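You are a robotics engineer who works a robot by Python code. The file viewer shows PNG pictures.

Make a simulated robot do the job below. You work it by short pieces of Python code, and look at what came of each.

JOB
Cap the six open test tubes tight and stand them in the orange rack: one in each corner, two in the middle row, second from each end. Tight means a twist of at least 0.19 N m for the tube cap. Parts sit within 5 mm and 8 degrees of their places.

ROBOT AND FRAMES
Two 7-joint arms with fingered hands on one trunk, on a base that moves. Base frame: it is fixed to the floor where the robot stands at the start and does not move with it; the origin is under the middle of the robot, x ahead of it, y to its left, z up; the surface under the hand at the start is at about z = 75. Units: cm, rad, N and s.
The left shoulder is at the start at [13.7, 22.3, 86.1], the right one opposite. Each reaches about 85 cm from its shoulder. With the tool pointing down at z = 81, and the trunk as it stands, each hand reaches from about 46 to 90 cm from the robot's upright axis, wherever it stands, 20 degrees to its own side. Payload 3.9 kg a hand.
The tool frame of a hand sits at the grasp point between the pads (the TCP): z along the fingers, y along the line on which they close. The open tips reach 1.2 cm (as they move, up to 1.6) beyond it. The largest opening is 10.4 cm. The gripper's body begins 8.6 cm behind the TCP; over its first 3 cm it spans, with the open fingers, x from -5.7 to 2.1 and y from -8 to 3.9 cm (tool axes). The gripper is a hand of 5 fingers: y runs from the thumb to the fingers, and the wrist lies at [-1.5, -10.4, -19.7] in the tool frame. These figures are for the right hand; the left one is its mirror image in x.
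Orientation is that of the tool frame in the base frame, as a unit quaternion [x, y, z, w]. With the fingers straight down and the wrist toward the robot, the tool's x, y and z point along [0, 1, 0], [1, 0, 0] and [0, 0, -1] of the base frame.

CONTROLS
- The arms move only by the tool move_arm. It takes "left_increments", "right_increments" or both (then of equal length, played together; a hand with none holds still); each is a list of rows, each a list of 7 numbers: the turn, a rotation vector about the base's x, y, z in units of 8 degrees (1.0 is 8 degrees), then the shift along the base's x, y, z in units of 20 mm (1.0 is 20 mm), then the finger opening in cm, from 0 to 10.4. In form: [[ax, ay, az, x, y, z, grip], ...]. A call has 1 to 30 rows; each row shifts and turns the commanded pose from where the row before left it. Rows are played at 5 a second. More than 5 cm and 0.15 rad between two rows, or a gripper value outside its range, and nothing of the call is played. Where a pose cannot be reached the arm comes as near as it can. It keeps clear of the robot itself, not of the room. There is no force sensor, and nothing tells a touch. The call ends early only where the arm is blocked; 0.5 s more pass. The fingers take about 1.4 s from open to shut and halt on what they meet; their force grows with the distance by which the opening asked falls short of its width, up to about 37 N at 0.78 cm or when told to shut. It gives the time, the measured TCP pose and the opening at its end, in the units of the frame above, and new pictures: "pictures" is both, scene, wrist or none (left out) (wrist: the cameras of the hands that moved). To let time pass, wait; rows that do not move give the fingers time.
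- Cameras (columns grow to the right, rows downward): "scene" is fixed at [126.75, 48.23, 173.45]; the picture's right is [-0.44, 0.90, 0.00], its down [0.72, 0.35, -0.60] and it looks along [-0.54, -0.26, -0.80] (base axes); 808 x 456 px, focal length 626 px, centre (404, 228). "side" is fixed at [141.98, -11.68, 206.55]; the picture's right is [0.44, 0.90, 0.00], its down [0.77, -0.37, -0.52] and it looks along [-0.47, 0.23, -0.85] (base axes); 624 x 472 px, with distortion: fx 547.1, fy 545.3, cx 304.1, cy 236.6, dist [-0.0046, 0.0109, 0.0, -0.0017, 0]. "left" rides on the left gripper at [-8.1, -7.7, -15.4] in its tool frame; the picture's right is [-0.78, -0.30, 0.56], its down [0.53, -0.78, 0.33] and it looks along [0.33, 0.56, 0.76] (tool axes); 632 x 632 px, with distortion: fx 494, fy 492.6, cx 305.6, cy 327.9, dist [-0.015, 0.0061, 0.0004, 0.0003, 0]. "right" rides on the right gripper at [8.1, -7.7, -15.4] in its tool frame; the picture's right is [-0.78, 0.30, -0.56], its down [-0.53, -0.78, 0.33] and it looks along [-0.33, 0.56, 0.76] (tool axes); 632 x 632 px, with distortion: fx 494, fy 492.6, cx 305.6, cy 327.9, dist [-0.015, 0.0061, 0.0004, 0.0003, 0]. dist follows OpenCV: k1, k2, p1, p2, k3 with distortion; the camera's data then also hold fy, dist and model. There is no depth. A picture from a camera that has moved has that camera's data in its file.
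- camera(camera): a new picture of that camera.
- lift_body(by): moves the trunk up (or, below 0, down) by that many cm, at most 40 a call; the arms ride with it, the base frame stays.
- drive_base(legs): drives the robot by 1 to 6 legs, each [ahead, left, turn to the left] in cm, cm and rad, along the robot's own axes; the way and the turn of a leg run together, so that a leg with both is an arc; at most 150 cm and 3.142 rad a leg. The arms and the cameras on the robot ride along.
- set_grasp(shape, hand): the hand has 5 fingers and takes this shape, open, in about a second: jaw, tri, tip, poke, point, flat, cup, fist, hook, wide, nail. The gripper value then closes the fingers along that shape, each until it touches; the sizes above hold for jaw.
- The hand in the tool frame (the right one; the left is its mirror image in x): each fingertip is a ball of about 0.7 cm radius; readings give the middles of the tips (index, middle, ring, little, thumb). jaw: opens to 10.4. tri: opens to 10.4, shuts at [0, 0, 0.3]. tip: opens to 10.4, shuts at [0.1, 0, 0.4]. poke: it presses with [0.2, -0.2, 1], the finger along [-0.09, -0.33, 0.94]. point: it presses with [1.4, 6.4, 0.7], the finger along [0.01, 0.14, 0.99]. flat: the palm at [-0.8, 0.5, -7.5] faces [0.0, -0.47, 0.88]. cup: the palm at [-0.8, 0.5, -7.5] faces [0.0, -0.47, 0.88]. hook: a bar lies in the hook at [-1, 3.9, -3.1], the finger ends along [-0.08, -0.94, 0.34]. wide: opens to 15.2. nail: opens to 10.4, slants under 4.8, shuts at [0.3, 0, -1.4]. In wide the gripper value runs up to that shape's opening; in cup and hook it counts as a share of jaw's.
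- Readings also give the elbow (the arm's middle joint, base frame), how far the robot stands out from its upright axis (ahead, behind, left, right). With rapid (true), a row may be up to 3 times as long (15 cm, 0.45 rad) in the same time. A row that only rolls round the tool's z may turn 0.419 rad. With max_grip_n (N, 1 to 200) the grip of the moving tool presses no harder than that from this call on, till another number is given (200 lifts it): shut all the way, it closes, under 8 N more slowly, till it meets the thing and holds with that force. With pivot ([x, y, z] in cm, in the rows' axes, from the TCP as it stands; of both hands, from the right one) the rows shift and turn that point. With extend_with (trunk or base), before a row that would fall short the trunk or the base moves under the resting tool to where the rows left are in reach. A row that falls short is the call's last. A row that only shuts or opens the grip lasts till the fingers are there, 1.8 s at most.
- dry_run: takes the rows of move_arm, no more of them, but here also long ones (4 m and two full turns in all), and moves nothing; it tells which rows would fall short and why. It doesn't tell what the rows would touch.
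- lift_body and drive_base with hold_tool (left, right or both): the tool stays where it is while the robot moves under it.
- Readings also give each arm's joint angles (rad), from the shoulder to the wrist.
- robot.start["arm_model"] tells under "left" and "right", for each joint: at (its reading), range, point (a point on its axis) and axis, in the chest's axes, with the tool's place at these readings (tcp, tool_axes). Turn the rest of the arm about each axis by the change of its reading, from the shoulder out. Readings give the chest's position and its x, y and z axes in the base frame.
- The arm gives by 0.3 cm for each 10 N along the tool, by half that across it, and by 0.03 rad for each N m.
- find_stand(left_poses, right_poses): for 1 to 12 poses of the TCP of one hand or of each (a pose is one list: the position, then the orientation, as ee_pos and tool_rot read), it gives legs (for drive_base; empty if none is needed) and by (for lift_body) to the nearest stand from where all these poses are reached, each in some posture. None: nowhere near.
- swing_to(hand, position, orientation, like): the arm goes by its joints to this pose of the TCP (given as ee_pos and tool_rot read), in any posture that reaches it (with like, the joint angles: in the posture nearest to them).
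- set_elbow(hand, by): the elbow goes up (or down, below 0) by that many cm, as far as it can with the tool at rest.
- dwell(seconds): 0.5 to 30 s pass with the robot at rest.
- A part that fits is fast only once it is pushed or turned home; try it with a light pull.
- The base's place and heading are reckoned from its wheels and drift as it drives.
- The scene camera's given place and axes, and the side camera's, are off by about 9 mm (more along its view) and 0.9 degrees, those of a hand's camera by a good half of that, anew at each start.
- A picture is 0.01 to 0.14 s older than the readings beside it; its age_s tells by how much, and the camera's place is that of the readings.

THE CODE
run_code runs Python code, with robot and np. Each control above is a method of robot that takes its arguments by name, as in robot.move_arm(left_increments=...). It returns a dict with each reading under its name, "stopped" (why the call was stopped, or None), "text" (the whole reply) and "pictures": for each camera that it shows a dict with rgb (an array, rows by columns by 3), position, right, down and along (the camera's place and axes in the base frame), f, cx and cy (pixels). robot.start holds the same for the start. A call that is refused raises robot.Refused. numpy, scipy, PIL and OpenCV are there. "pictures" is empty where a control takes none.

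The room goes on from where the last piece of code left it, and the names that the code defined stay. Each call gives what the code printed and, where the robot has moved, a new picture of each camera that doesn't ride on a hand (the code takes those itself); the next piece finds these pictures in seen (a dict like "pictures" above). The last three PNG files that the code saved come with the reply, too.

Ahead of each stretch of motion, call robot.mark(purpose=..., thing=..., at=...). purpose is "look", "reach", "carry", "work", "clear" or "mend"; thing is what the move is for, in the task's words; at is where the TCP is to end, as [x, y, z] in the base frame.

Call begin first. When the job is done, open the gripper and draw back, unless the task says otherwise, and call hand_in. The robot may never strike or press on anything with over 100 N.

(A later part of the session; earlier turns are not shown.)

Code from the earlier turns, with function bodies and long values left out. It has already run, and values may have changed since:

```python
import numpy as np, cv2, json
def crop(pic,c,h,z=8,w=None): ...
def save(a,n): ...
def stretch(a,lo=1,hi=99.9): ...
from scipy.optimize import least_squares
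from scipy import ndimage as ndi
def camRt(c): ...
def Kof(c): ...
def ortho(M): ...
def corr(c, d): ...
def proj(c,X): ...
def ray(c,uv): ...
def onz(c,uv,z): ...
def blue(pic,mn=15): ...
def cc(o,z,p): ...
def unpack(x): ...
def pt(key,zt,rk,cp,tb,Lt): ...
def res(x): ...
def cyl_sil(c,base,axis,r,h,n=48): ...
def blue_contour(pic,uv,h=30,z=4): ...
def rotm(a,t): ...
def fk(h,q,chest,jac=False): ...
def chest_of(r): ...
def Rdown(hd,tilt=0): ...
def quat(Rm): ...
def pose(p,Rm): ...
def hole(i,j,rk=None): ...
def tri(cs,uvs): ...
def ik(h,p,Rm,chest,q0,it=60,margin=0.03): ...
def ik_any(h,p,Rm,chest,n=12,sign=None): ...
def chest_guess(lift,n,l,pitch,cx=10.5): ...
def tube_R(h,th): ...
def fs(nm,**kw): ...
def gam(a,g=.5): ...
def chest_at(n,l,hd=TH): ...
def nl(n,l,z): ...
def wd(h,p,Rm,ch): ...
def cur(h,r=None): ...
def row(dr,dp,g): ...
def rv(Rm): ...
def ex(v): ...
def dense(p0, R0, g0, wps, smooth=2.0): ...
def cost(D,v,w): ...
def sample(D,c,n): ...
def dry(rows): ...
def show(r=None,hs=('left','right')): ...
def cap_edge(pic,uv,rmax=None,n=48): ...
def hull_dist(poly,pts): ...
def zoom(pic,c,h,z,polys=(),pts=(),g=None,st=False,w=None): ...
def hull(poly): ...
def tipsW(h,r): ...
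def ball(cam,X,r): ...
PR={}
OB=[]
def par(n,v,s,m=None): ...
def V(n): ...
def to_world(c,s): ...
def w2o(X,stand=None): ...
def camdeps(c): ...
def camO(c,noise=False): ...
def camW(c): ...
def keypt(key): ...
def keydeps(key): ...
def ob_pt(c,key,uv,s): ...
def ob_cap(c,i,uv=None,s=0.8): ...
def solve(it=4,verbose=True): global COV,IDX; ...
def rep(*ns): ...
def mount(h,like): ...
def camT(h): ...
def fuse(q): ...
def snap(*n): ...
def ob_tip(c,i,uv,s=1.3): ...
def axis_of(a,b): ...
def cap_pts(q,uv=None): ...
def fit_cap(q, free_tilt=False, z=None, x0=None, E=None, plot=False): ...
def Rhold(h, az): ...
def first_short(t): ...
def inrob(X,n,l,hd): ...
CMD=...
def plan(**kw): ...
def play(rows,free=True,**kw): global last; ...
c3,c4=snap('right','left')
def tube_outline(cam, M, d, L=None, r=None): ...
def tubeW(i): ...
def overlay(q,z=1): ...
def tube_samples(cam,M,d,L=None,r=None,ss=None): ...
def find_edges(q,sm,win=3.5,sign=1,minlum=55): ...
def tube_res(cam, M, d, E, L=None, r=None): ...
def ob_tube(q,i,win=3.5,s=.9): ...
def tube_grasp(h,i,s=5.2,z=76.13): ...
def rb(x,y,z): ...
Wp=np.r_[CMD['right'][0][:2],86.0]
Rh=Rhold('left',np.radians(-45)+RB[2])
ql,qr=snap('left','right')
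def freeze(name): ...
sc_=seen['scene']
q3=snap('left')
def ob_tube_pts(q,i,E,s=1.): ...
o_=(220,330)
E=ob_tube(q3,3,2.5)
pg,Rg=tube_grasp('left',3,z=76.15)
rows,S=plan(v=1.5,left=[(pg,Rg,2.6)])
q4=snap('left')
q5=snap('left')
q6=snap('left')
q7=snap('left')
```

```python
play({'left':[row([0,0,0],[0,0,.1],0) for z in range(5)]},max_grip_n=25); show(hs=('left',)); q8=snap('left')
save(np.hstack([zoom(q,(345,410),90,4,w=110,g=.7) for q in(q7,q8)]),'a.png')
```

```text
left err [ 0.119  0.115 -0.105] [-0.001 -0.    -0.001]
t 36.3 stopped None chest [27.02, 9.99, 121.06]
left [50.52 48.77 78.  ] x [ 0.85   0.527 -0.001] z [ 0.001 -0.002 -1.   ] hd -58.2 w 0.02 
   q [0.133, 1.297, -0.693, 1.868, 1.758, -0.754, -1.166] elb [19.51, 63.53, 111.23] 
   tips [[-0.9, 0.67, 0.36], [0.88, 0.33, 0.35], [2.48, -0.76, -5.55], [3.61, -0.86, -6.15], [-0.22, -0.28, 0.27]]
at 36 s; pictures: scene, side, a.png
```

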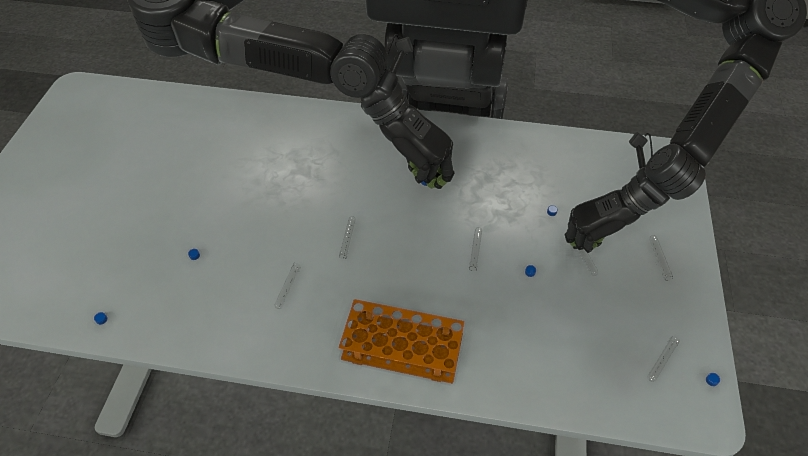

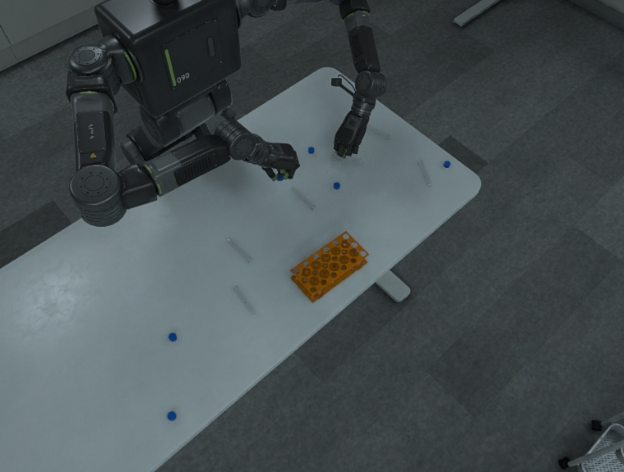

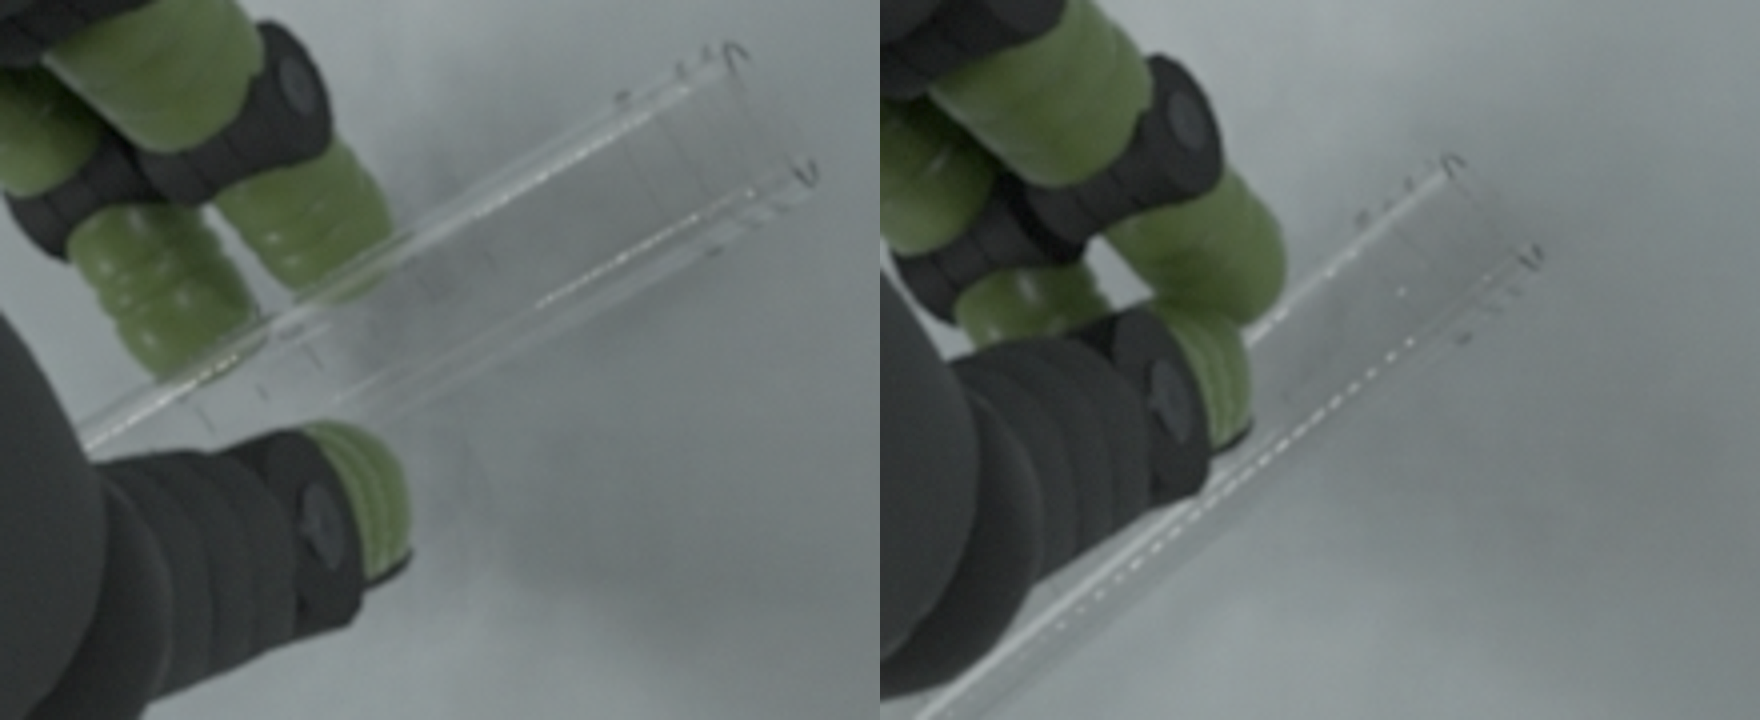

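```python
def refit_tube(q,i,mouth,pts,win=2.5):
    freeze(f'T{i}'); ob_pt(q,('M',i),mouth,.6); ob_tube_pts(q,i,pts)
    solve(3,False); E=ob_tube(q,i,win); solve(2,False); rep(f'T{i}'); return E
o_=(235,320)
E=refit_tube(q8,3,cc(o_,4,((1448+1536)/2-880,(155+268)/2)),[cc(o_,4,(1290-880,290)),cc(o_,4,(1200-880,560))])
sc_=seen['scene']; sc_['name']='scene'; sc_['id']=-1
save(np.hstack([zoom(q8,(330,440),110,4,tube_outline(camW(q8),*tubeW(3)),E,w=120,g=.7),zoom(sc_,(585,255),40,11,tube_outline(camW(sc_),*tubeW(3)),g=.7)]),'b.png')
qr2=snap('right')
save(np.hstack([zoom(q,(310,415),50,6,g=.6) for q in(c3,qr,qr2)]),'a.png')
save(zoom(qr,(200,385),100,5,w=80,g=.5),'c.png')
```

```text
T3 [51.852 49.756 -2.396] +- [0.113 0.101 0.007]
at 36 s; pictures: b.png, a.png, c.png
```

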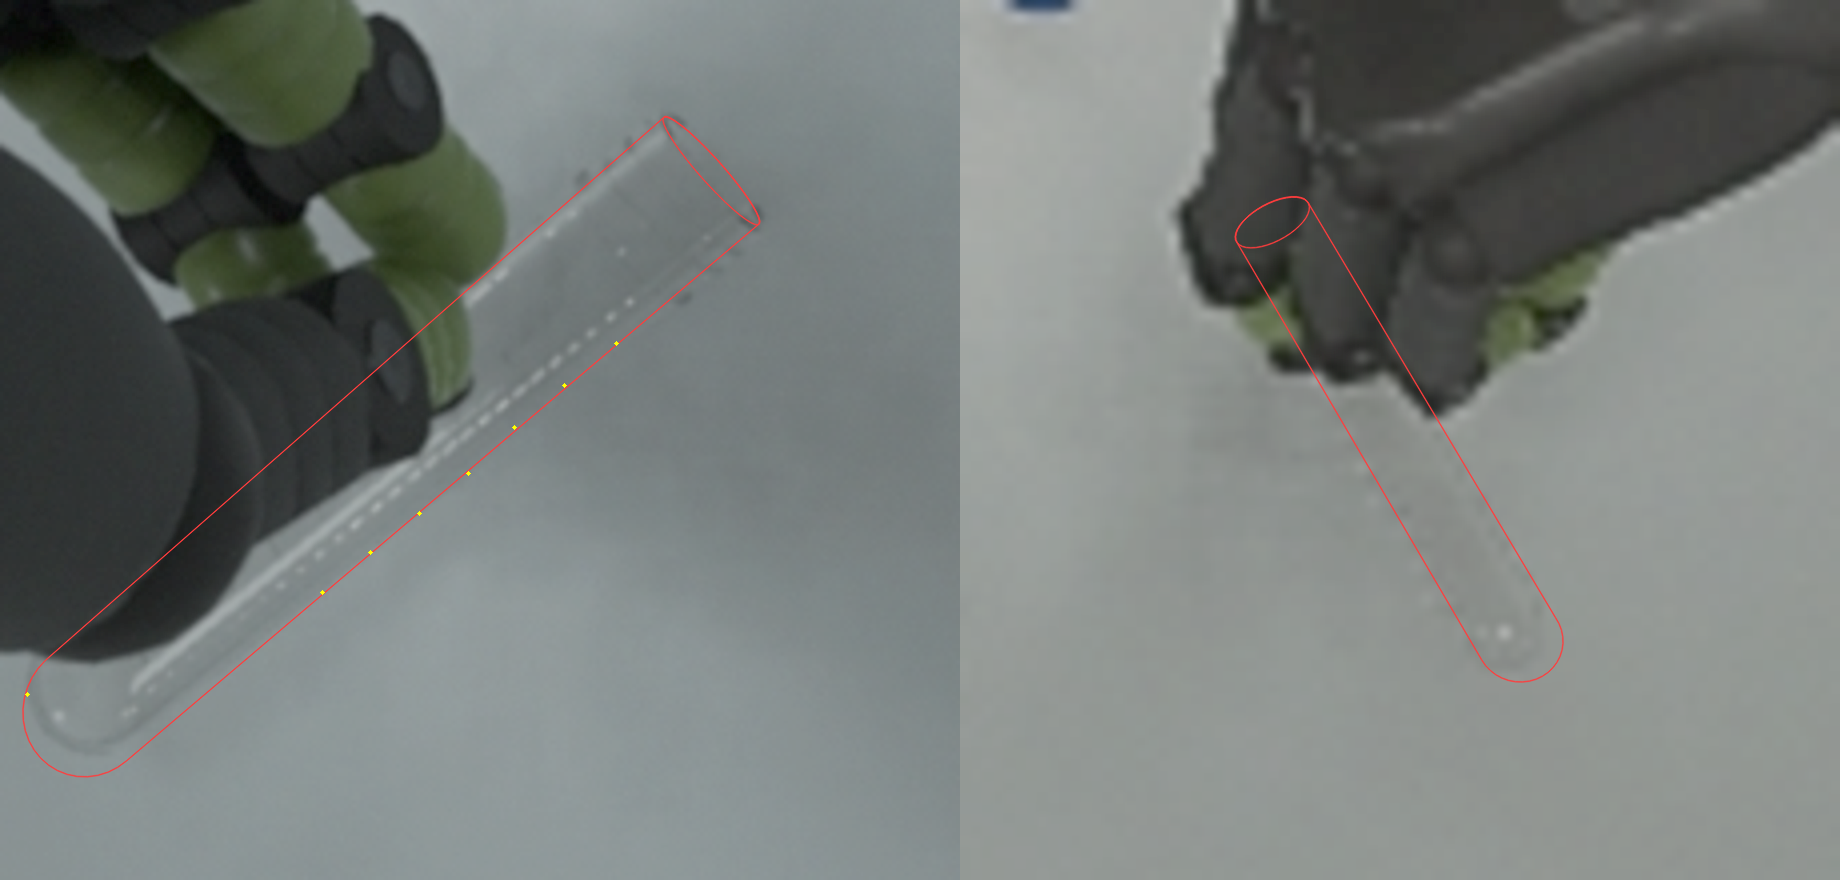

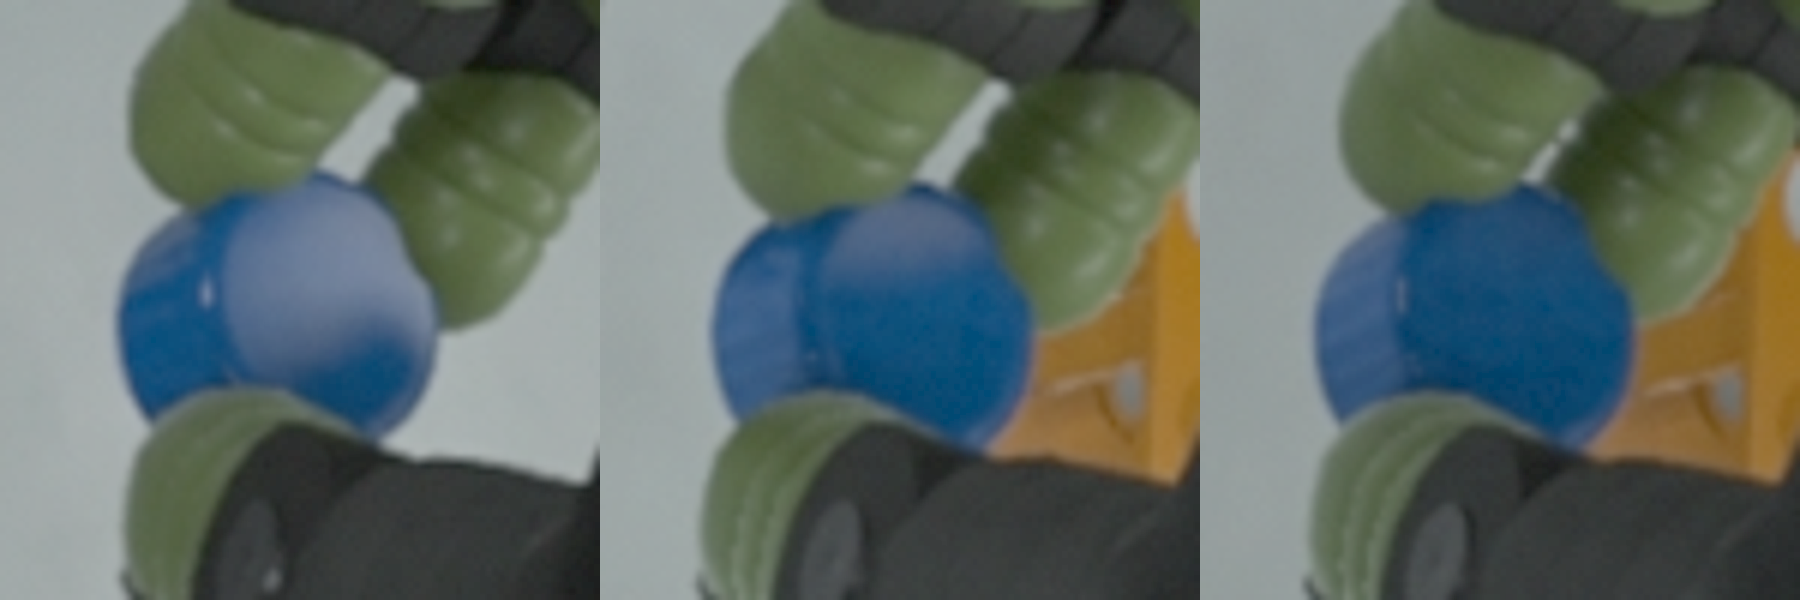

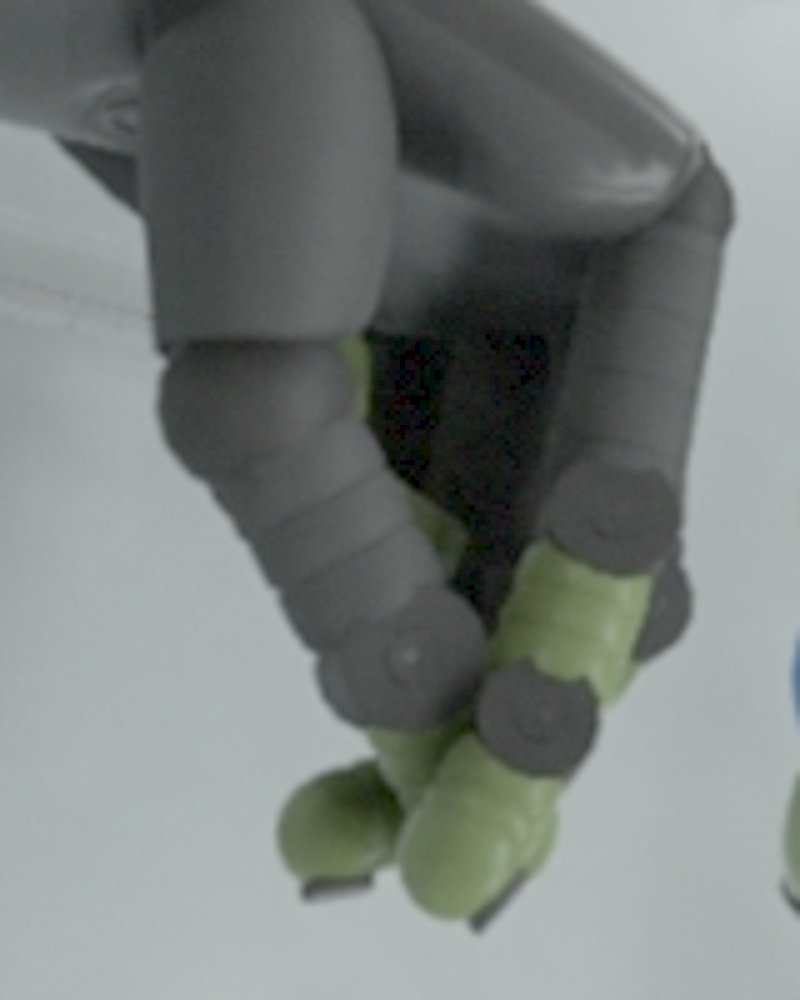

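```python
pg,Rg=tube_grasp('left',3,z=76.15); print(pg)
robot.mark(purpose='mend',thing='first test tube, which was squeezed out of the fingertips',at=list(pg))
rows,S=plan(v=1.0,w=.06,left=[(pg+[0,0,2.4],Rg,3.2)]); 
for r_ in rows['left']: r_[6]=3.2
play(rows,max_grip_n=12); q9=snap('left'); show(hs=('left',))
save(zoom(q9,(360,420),90,5,tube_outline(camW(q9),*tubeW(3)),w=140,g=.7),'a.png')
```

```text
[52.039 50.083 76.15 ]
   left err [ 0.131 -0.133 -0.05 ] [0.002 0.001 0.002]
t 37.9 stopped None chest [27.02, 9.99, 121.06]
left [52.17 49.95 78.5 ] x [0.735 0.678 0.001] z [-0.001  0.002 -1.   ] hd -47.3 w 3.19 
   q [0.129, 1.318, -0.686, 1.873, 1.696, -0.653, -0.962] elb [19.49, 63.44, 112.09] 
   tips [[-0.95, 2.27, 0.39], [0.82, 2.3, 0.38], [2.48, -0.76, -5.55], [3.61, -0.86, -6.15], [-0.02, -2.37, 0.29]]
at 38 s; pictures: scene, side, a.png
```

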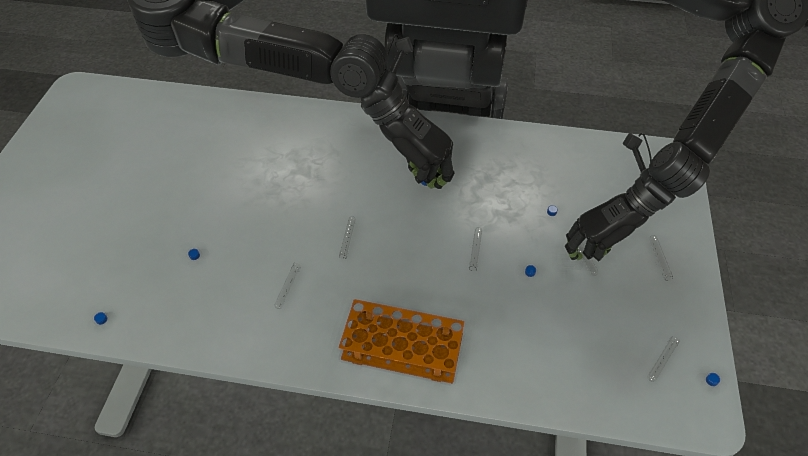

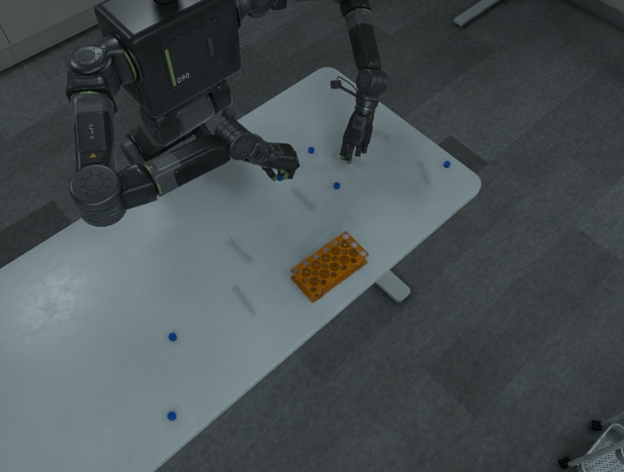

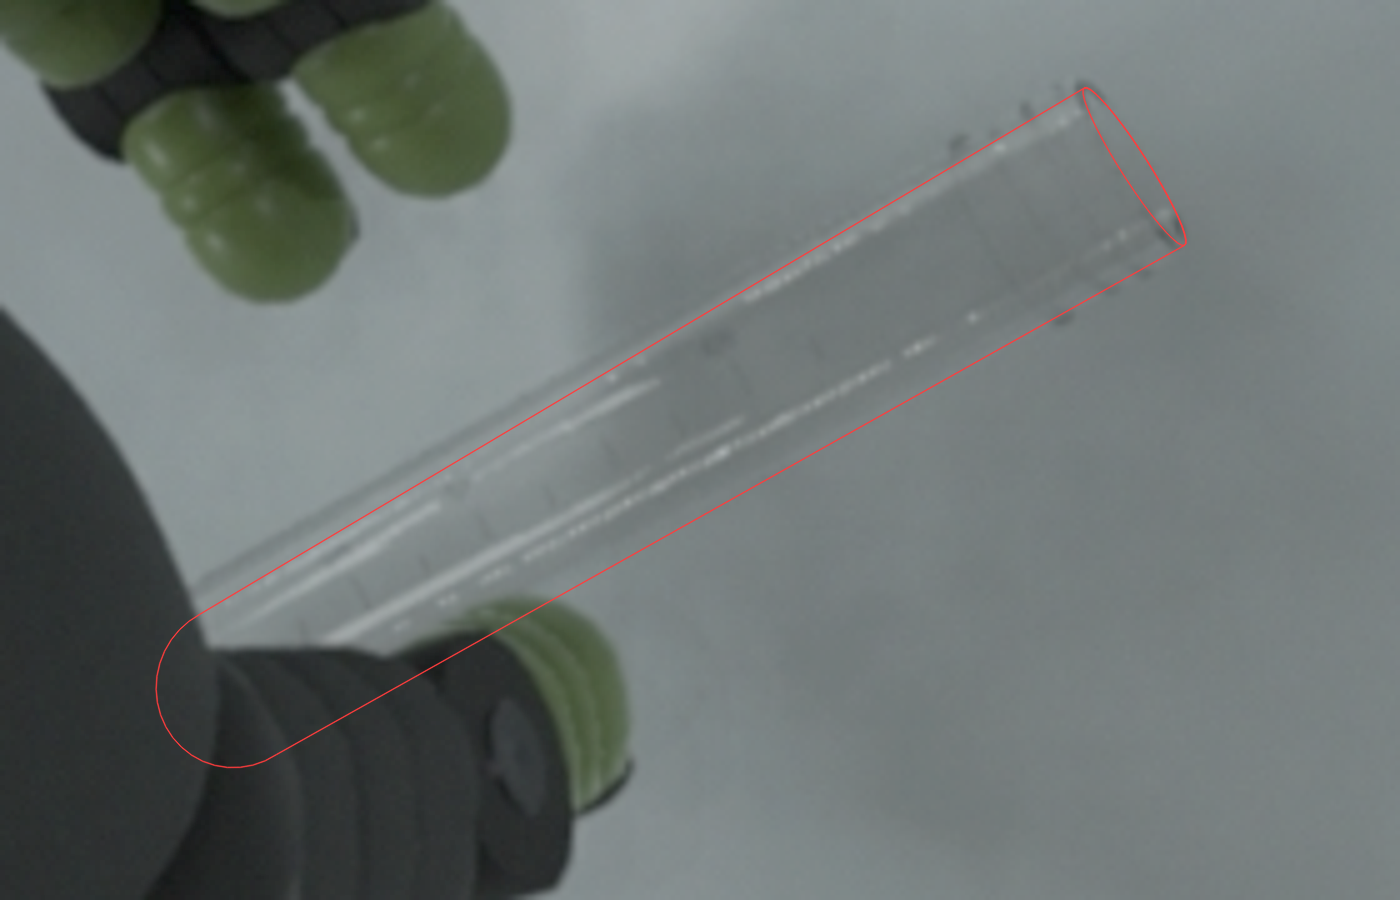

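```python
o_=(220,330)
E=refit_tube(q9,3,cc(o_,5,(1132,163)),[cc(o_,5,p) for p in[(200,580),(600,352)]])
pg,Rg=tube_grasp('left',3,z=76.15); print(pg)
Z=[0,0,0]
rows,S=plan(v=1.3,left=[(pg,Rg,3.2)]); play(rows,free=False)
play({'left':[row(Z,Z,0)]},free=False,max_grip_n=10); last=robot.dwell(seconds=0.6); show(hs=('left',)); qa=snap('left')
play({'left':[row(Z,[0,0,z],0) for z in(.3,.6,.8,.8)]}); show(hs=('left',)); qb=snap('left')
save(np.hstack([zoom(q,(345,410),90,4,w=110,g=.7) for q in(qa,qb)]),'a.png')
```

```text
T3 [51.982 49.635 -2.424] +- [0.11  0.099 0.005]
[52.167 49.949 76.15 ]
   left err [-0.007 -0.099  0.05 ] [-0.004 -0.001  0.003]
   left err [ 0.073 -0.059 -0.03 ] [-0.001 -0.003  0.003]
t 41.0 stopped None chest [27.02, 9.98, 121.06]
left [52.24 49.88 76.14] x [ 0.753  0.658 -0.001] z [ 0.001 -0.004 -1.   ] hd -48.9 w 1.05 
   q [0.131, 1.255, -0.698, 1.806, 1.696, -0.672, -1.038] elb [19.84, 62.77, 110.11] 
   tips [[-0.96, 1.21, 0.39], [0.89, 1.01, 0.35], [2.56, -0.67, -6.5], [3.56, -0.59, -6.98], [-0.02, -1.46, 0.32]]
   left err [-0.077 -0.139  0.06 ] [-0.001 -0.003  0.003]
t 42.3 stopped None chest [27.02, 9.99, 121.06]
left [52.09 49.81 78.71] x [0.753 0.658 0.001] z [ 0.003 -0.001 -1.   ] hd -48.9 w 1.04 
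   q [0.133, 1.311, -0.679, 1.869, 1.71, -0.679, -0.993] elb [19.23, 63.22, 111.82] 
   tips [[-0.88, 1.08, 0.37], [0.89, 1.01, 0.35], [2.51, -0.46, -6.49], [3.71, -0.47, -7.09], [0.17, -1.32, 0.23]]
at 42 s; pictures: scene, side, a.png
```

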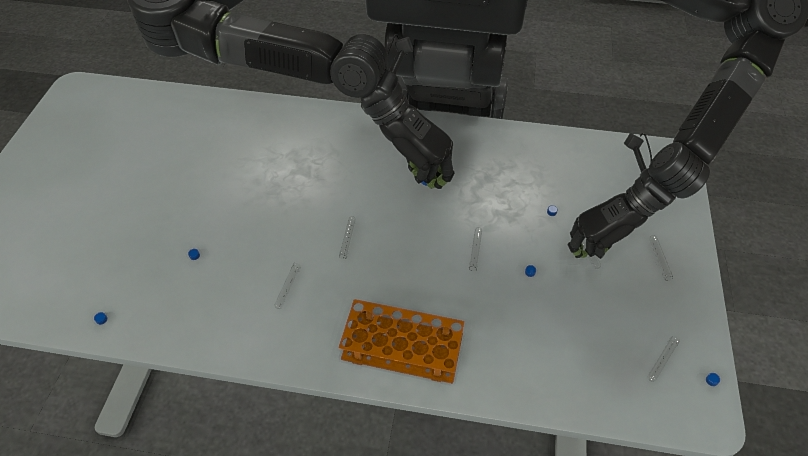

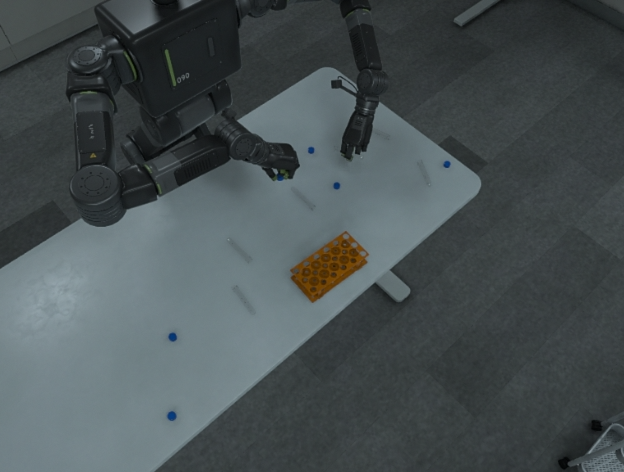

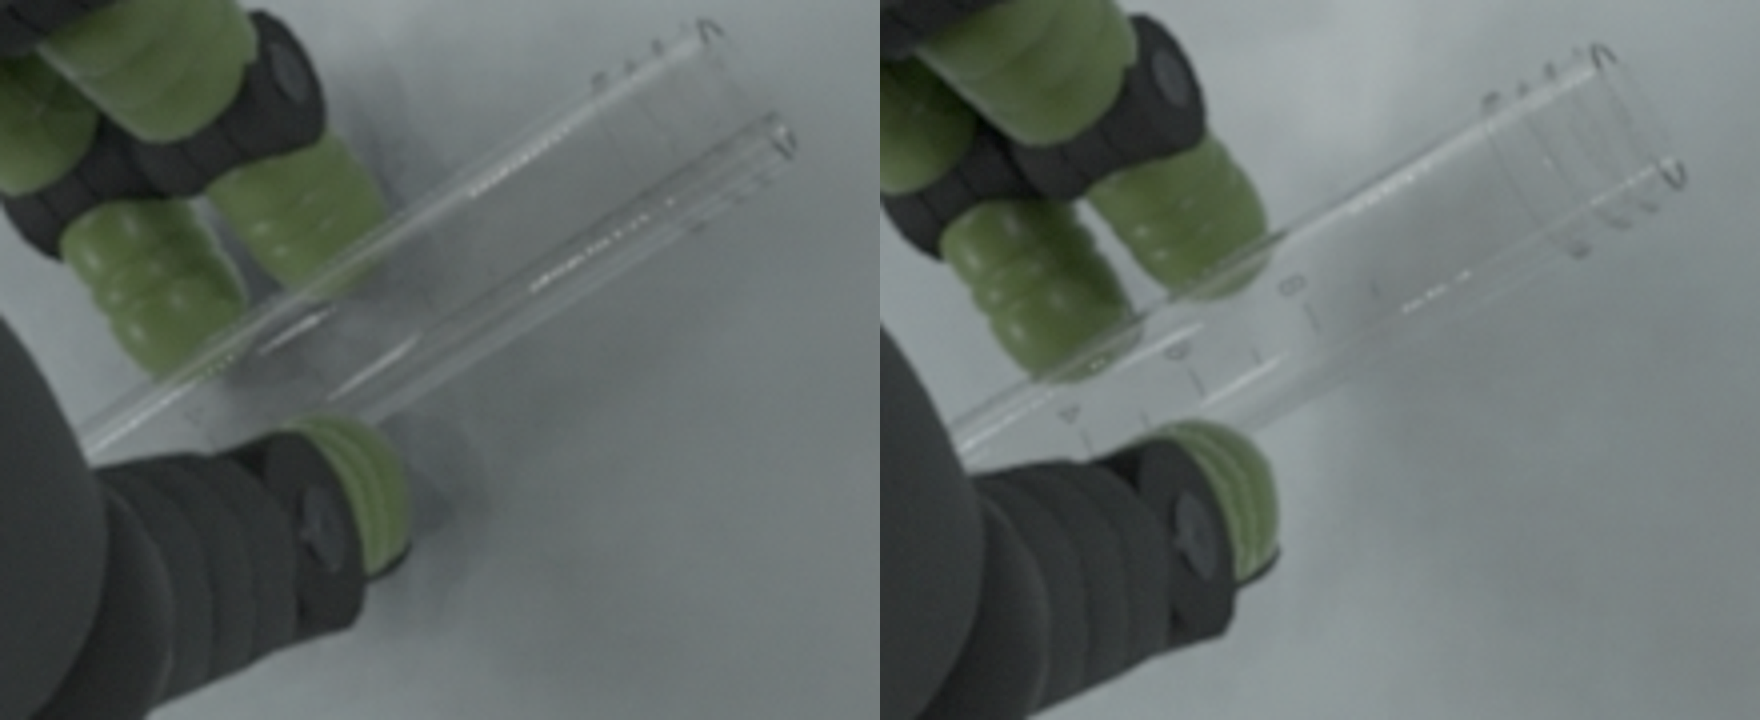

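```python
p,Rm=CMD['left']
robot.mark(purpose='carry',thing='first test tube, upright under the cap',at=list(Wp))
rows,S=plan(left=[(p+[0,0,3],Rm,0),(Wp,Rh,0)],smooth=2.0); print(len(rows['left']),dry(rows))
play(rows); show()
ql,qr=snap('left','right')
save(np.hstack([ql['rgb'],qr['rgb']]),'a.png')
save(np.hstack([zoom(ql,(400,370),110,4,w=130,g=.7),zoom(qr,(255,430),110,4,w=110,g=.7)]),'b.png')
```

```text
17 every row is in reach
   left err [-0.037  0.037 -0.01 ] [-0.001  0.001 -0.   ]
t 46.9 stopped None chest [27.18, 9.91, 120.92]
left [63.62 21.74 85.99] x [-0.001 -0.001 -1.   ] z [ 0.387 -0.922  0.001] hd 22.8 w 1.0 
   q [-0.173, 0.442, -0.504, 1.805, 2.424, -0.281, -0.588] elb [17.85, 44.07, 91.1] 
   tips [[-0.88, 0.97, 0.36], [0.87, 1.01, 0.41], [2.51, -0.46, -6.49], [3.71, -0.47, -7.09], [0.03, -1.46, 0.29]]
right [63.66 21.78 97.04] x [-0.999  0.048  0.   ] z [ 0.     0.004 -1.   ] hd 87.3 w 0.93 
   q [1.524, 0.578, -1.637, 2.073, -1.854, 0.88, -2.829] elb [68.3, -18.91, 118.8] 
   tips [[1.01, 1.0, 0.4], [-0.82, 1.26, 0.41], [-2.51, -0.34, -6.6], [-3.75, -0.49, -7.09], [0.16, -1.46, 0.35]]
at 47 s; pictures: scene, side, a.png, b.png
```

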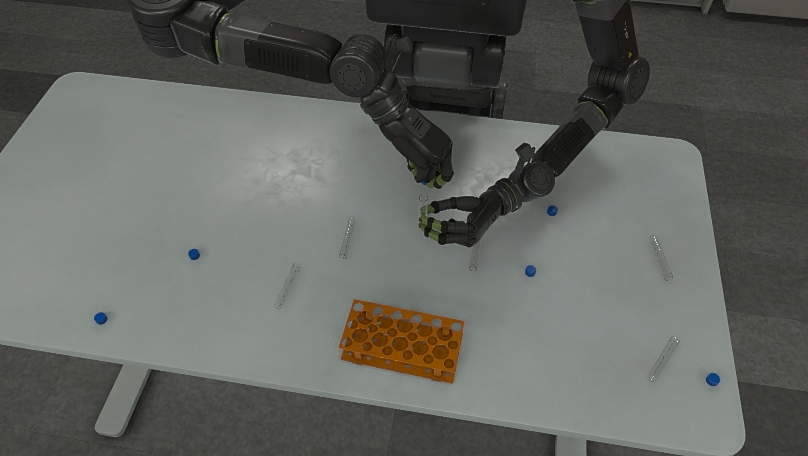

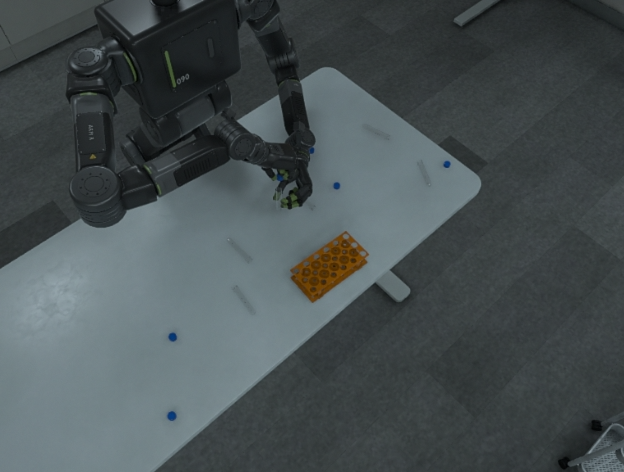

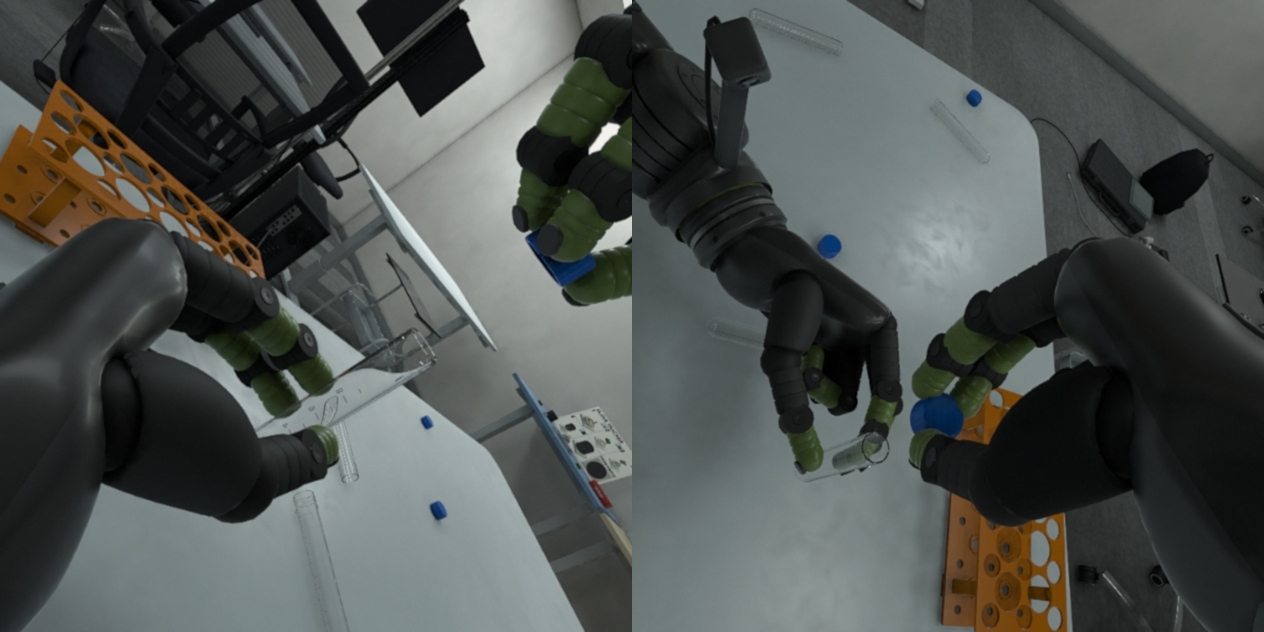

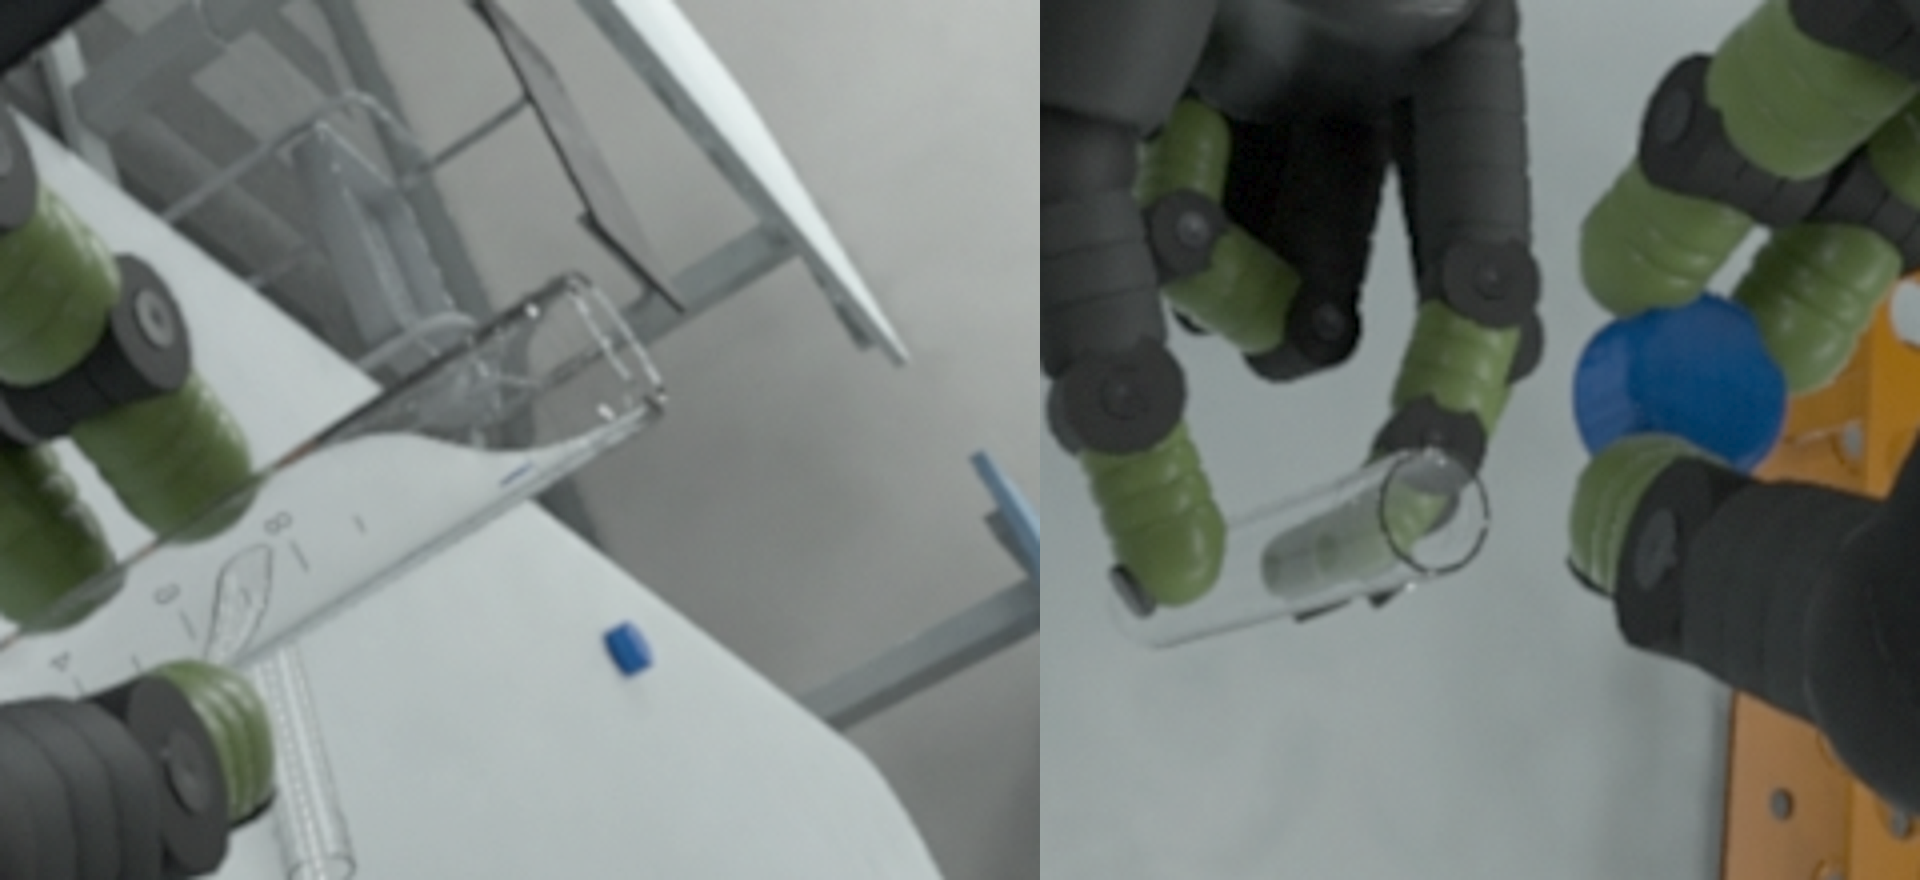

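```python
def blue_pts(q,X,rad=45):
    # sub-pixel outline points of the blue cap near X, leaving out stretches hidden by green pads
    u=proj(camO(q),X)[0]; z=4; o=np.array([round(u[0])-rad,round(u[1])-rad])
    a=crop(q,u,rad,z).astype(np.float32); s=ndi.gaussian_filter(a[...,2]-0.6*a[...,0]-0.4*a[...,1],1.5)
    m=s>14; lab,n=ndi.label(m)
    if n==0: return np.zeros((0,2))
    sz=ndi.sum(m,lab,range(1,n+1)); cm=ndi.center_of_mass(m,lab,range(1,n+1)); out=[]
    for i in range(n):
        if sz[i]<200 or np.hypot(cm[i][0]-rad*z,cm[i][1]-rad*z)>rad*z*.8: continue
        mm=ndi.binary_fill_holes(lab==i+1); cs=cv2.findContours(mm.astype(np.uint8),cv2.RETR_EXTERNAL,cv2.CHAIN_APPROX_NONE)[0][0][:,0].astype(float)
        cs_=ndi.gaussian_filter1d(cs,4,axis=0,mode='wrap'); t=np.roll(cs_,-2,0)-np.roll(cs_,2,0); nn=np.stack([-t[:,1],t[:,0]],1); nn/=np.linalg.norm(nn,axis=1)[:,None]+1e-9
        rr=np.arange(-14,15.)
        for k in range(0,len(cs),8):
            G=cs_[k]+rr[:,None]*nn[k]; v=ndi.map_coordinates(s,[G[:,1],G[:,0]],order=1,mode='nearest')
            if v[0]<v[-1]: G=G[::-1]; v=v[::-1]
            th=(v[2:6].mean()+v[-4:].mean())/2; j=np.nonzero((v[:-1]>=th)&(v[1:]<th))[0]
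            if not len(j): continue
            j=j[-1]; p=G[j]+(G[j+1]-G[j])*(v[j]-th)/(v[j]-v[j+1])
            col=np.array([ndi.map_coordinates(a[...,ch],[G[-3:,1],G[-3:,0]],order=1,mode='nearest').mean() for ch in range(3)])
            if col[1]>col[2]*1.18+2 and col[1]>col[0]: continue
            out.append((p+.5)/z+o)
    return np.array(out).reshape(-1,2)
def up(a,b): v=np.array([a,b,1.]); return v/np.linalg.norm(v)
def ring_res(cam,M,d,r,E):
    a=np.cross(d,[0.3,0.5,0.81]); a/=np.linalg.norm(a); b=np.cross(d,a); th=np.linspace(0,2*np.pi,90,endpoint=False)
    return hull_dist(proj(cam,M+r*(np.outer(np.cos(th),a)+np.outer(np.sin(th),b))),E)
HC=1.08; RC=0.955
def pairfit(qt,qc,mt=None,mc=None,Et=None,Ec=None,cap=True,M0=None,d0=None,dprior=.1,capz=.65,draw=True,nm='a.png'):
    # qt: tube hand's picture, qc: cap hand's picture; mt, mc: mouth centre pixels; Et, Ec: tube edge pixels
    pt_,Rt_=qt['tool']; pc,Rc=qc['tool']; ct=camO(qt); cc0=camO(qc)
    M0=pt_+[0,0,5.2]+Rt_[:,2]*.35 if M0 is None else M0; d0=np.array([0,0,1.]) if d0 is None else d0; Cc=pc+Rc@[0,.05,capz]
    Bt=blue_pts(qt,Cc,55) if cap else []; Bc=blue_pts(qc,Cc) if cap else []
    def un(x):
        c2=dict(cc0); Rn=ex(x[13:16]); c2['position']=pc+Rn@(cc0['position']-pc)+x[10:13]
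        for k in('right','down','along'): c2[k]=Rn@cc0[k]
        return x[:3],up(*x[3:5]),x[5:8],up(*x[8:10]),c2
    def sil(cam,C,a): return cyl_sil(cam,C-a*HC/2,a,RC,HC)
    def asym(r): return np.where(r>0,r,-np.sqrt(np.log1p(r*r)))
    def f(x):
        M,d,C,a,c2=un(x); r=[x[10:13]/.1,x[13:16]/.003,(M-M0)/1.,(x[3:5]-d0[:2]/d0[2])/dprior,(C-Cc)/.4,x[8:10]/.15]
        for cam,m,E,B in((ct,mt,Et,Bt),(c2,mc,Ec,Bc)):
            if m is not None: r.append((proj(cam,M)[0]-m)/.5)
            if E is not None and len(E): r.append(tube_res(cam,M,d,np.array(E))/.7)
            if len(B): r.append(asym(hull_dist(sil(cam,C,a),B)/.5)*.6)
        return np.concatenate(r)
    s=least_squares(f,np.r_[M0,d0[:2]/d0[2],Cc,0,0,np.zeros(6)],loss='soft_l1',f_scale=2,x_scale=np.r_[[.1]*3,.02,.02,[.1]*3,.02,.02,[.1]*3,[.003]*3],diff_step=None)
    M,d,C,a,c2=un(s.x); sd=np.sqrt(np.diag(np.linalg.inv(s.jac.T@s.jac)))
    o=dict(M=M,d=d,C=C,a=a,ct=ct,cc=c2,Mt=Rt_.T@(M-pt_),dt=Rt_.T@d,Cc=Rc.T@(C-pc-s.x[10:13]),ac=Rc.T@a,off=s.x[10:13])
    print('mouth',M,'d',d,sd[:5],'| in hand',o['Mt'],o['dt'],'\ncap',C,'a',a,sd[5:10],'| in hand',o['Cc'],'\noffset',s.x[10:],'cost %.1f/%d'%(s.cost,len(s.fun)))
    if draw:
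        ims=[]
        for q,cam,m,E,B in((qt,ct,mt,Et,Bt),(qc,c2,mc,Ec,Bc)):
            u=proj(cam,[M-d*2,M+d*.5,C]); cen=(u.min(0)+u.max(0))/2; hw=int(max(np.abs(u-cen).max()+45,75)); z=max(2,min(6,int(470/hw)))
            im=zoom(q,cen,hw,z,list(tube_outline(cam,M,d))+([hull(sil(cam,C,a))] if cap else []),list(B)+([] if E is None else list(E))+([] if m is None else [m]),g=.7)
            ims.append(cv2.resize(im,(900,900),interpolation=cv2.INTER_AREA if im.shape[0]>900 else cv2.INTER_CUBIC))
        save(np.hstack(ims),nm)
    return o
PR['tubedim']['v'][:]=V('tubedim'); print(V('tubedim'))
L_=lambda p:cc((270,260),4,p); R_=lambda p:cc((145,320),4,(p[0]-1040,p[1]))
F=pairfit(ql,qr,L_((618,337)),R_((1435,512)),[L_(p) for p in[(330,430),(150,548),(400,565),(290,632),(5,640)]],[R_(p) for p in[(1250,513),(1350,470),(1200,638),(1280,619),(1108,600)]])
```

```text
[0.712 9.919]
mouth [63.723 21.299 91.206] d [0.013 0.014 1.   ] [0.067 0.056 0.021 0.006 0.005] | in hand [-5.208 -0.033  0.518] [-1.     0.017 -0.008] 
cap [63.683 21.717 96.352] a [-0.011  0.045  0.999] [0.062 0.051 0.012 0.009 0.011] | in hand [-0.032  0.039  0.63 ] 
offset [ 0.006 -0.052 -0.085 -0.    -0.001  0.   ] cost 28.0/117
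at 47 s; pictures: a.png
```

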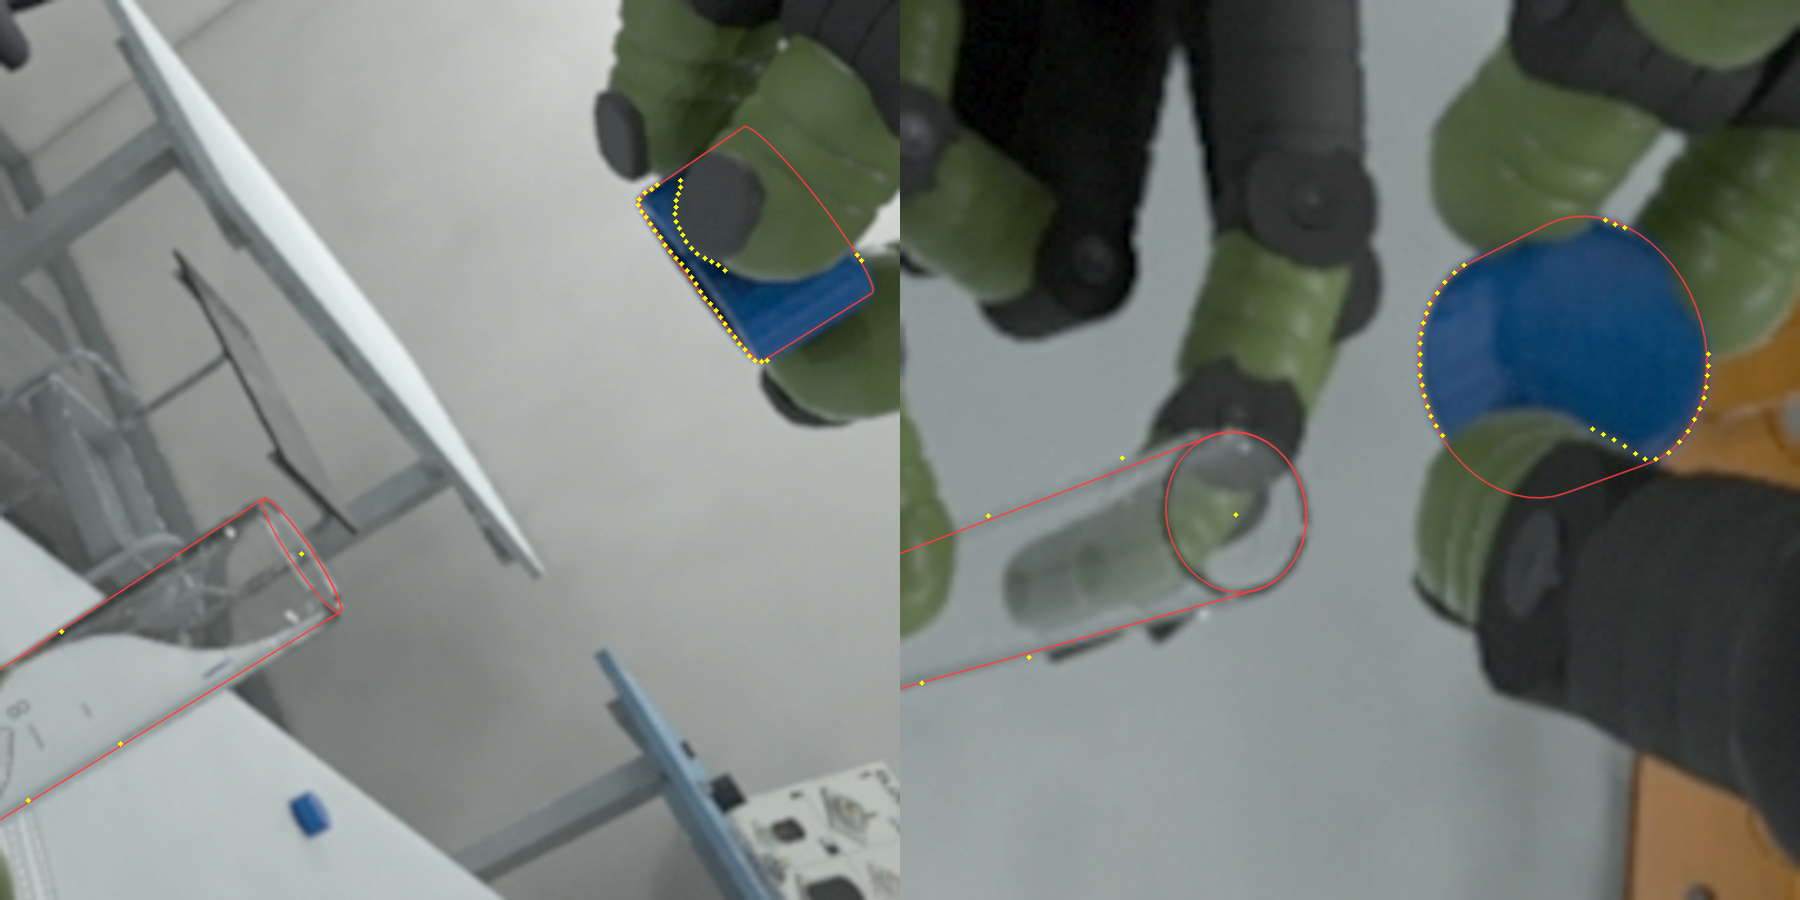

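```python
def align(a,d):
    v=np.cross(a,d); s=np.linalg.norm(v); return np.eye(3) if s<1e-9 else rotm(v,np.arcsin(min(1,s)))
def cap_target(h,F,gap,level=True):
    # commanded pose that puts the cap's lower rim `gap` above the mouth, on the tube's axis
    p,Rm=CMD[h]; dR=align(F['a'],F['d']) if level else np.eye(3)
    Ct=F['M']+F['d']*(gap+HC/2); R2=dR@Rm
    return p+(Ct-F['C'])+(Rm-R2)@F['Cc'],R2
robot.mark(purpose='carry',thing='first cap onto the tube',at=list(F['M']+[0,0,1]))
tp,tR=cap_target('right',F,0.4); print(tp)
rows,S=plan(v=1.6,right=[(tp,tR,0)]); print(dry(rows)); play(rows)
ql,qr=snap('left','right'); show(hs=('right',))
save(np.hstack([zoom(ql,(420,350),75,6,tube_outline(camO(ql),F['M'],F['d']),g=.7),zoom(qr,(280,430),75,6,tube_outline(camO(qr),F['M'],F['d']),g=.7)]),'b.png')
```

```text
[63.724 21.279 92.914]
every row is in reach
   right err [0.106 0.121 0.066] [-0.002  0.001  0.003]
t 48.6 stopped None chest [27.18, 9.91, 120.92]
right [63.83 21.4  92.98] x [-0.999  0.044  0.027] z [-0.025  0.033 -0.999] hd 87.5 w 0.93 
   q [1.424, 0.604, -1.676, 2.044, -1.929, 0.791, -2.868] elb [68.06, -19.66, 116.14] 
   tips [[1.01, 1.0, 0.4], [-0.82, 1.26, 0.41], [-2.51, -0.34, -6.6], [-3.75, -0.49, -7.09], [0.16, -1.46, 0.35]]
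at 49 s; pictures: scene, side, b.png
```

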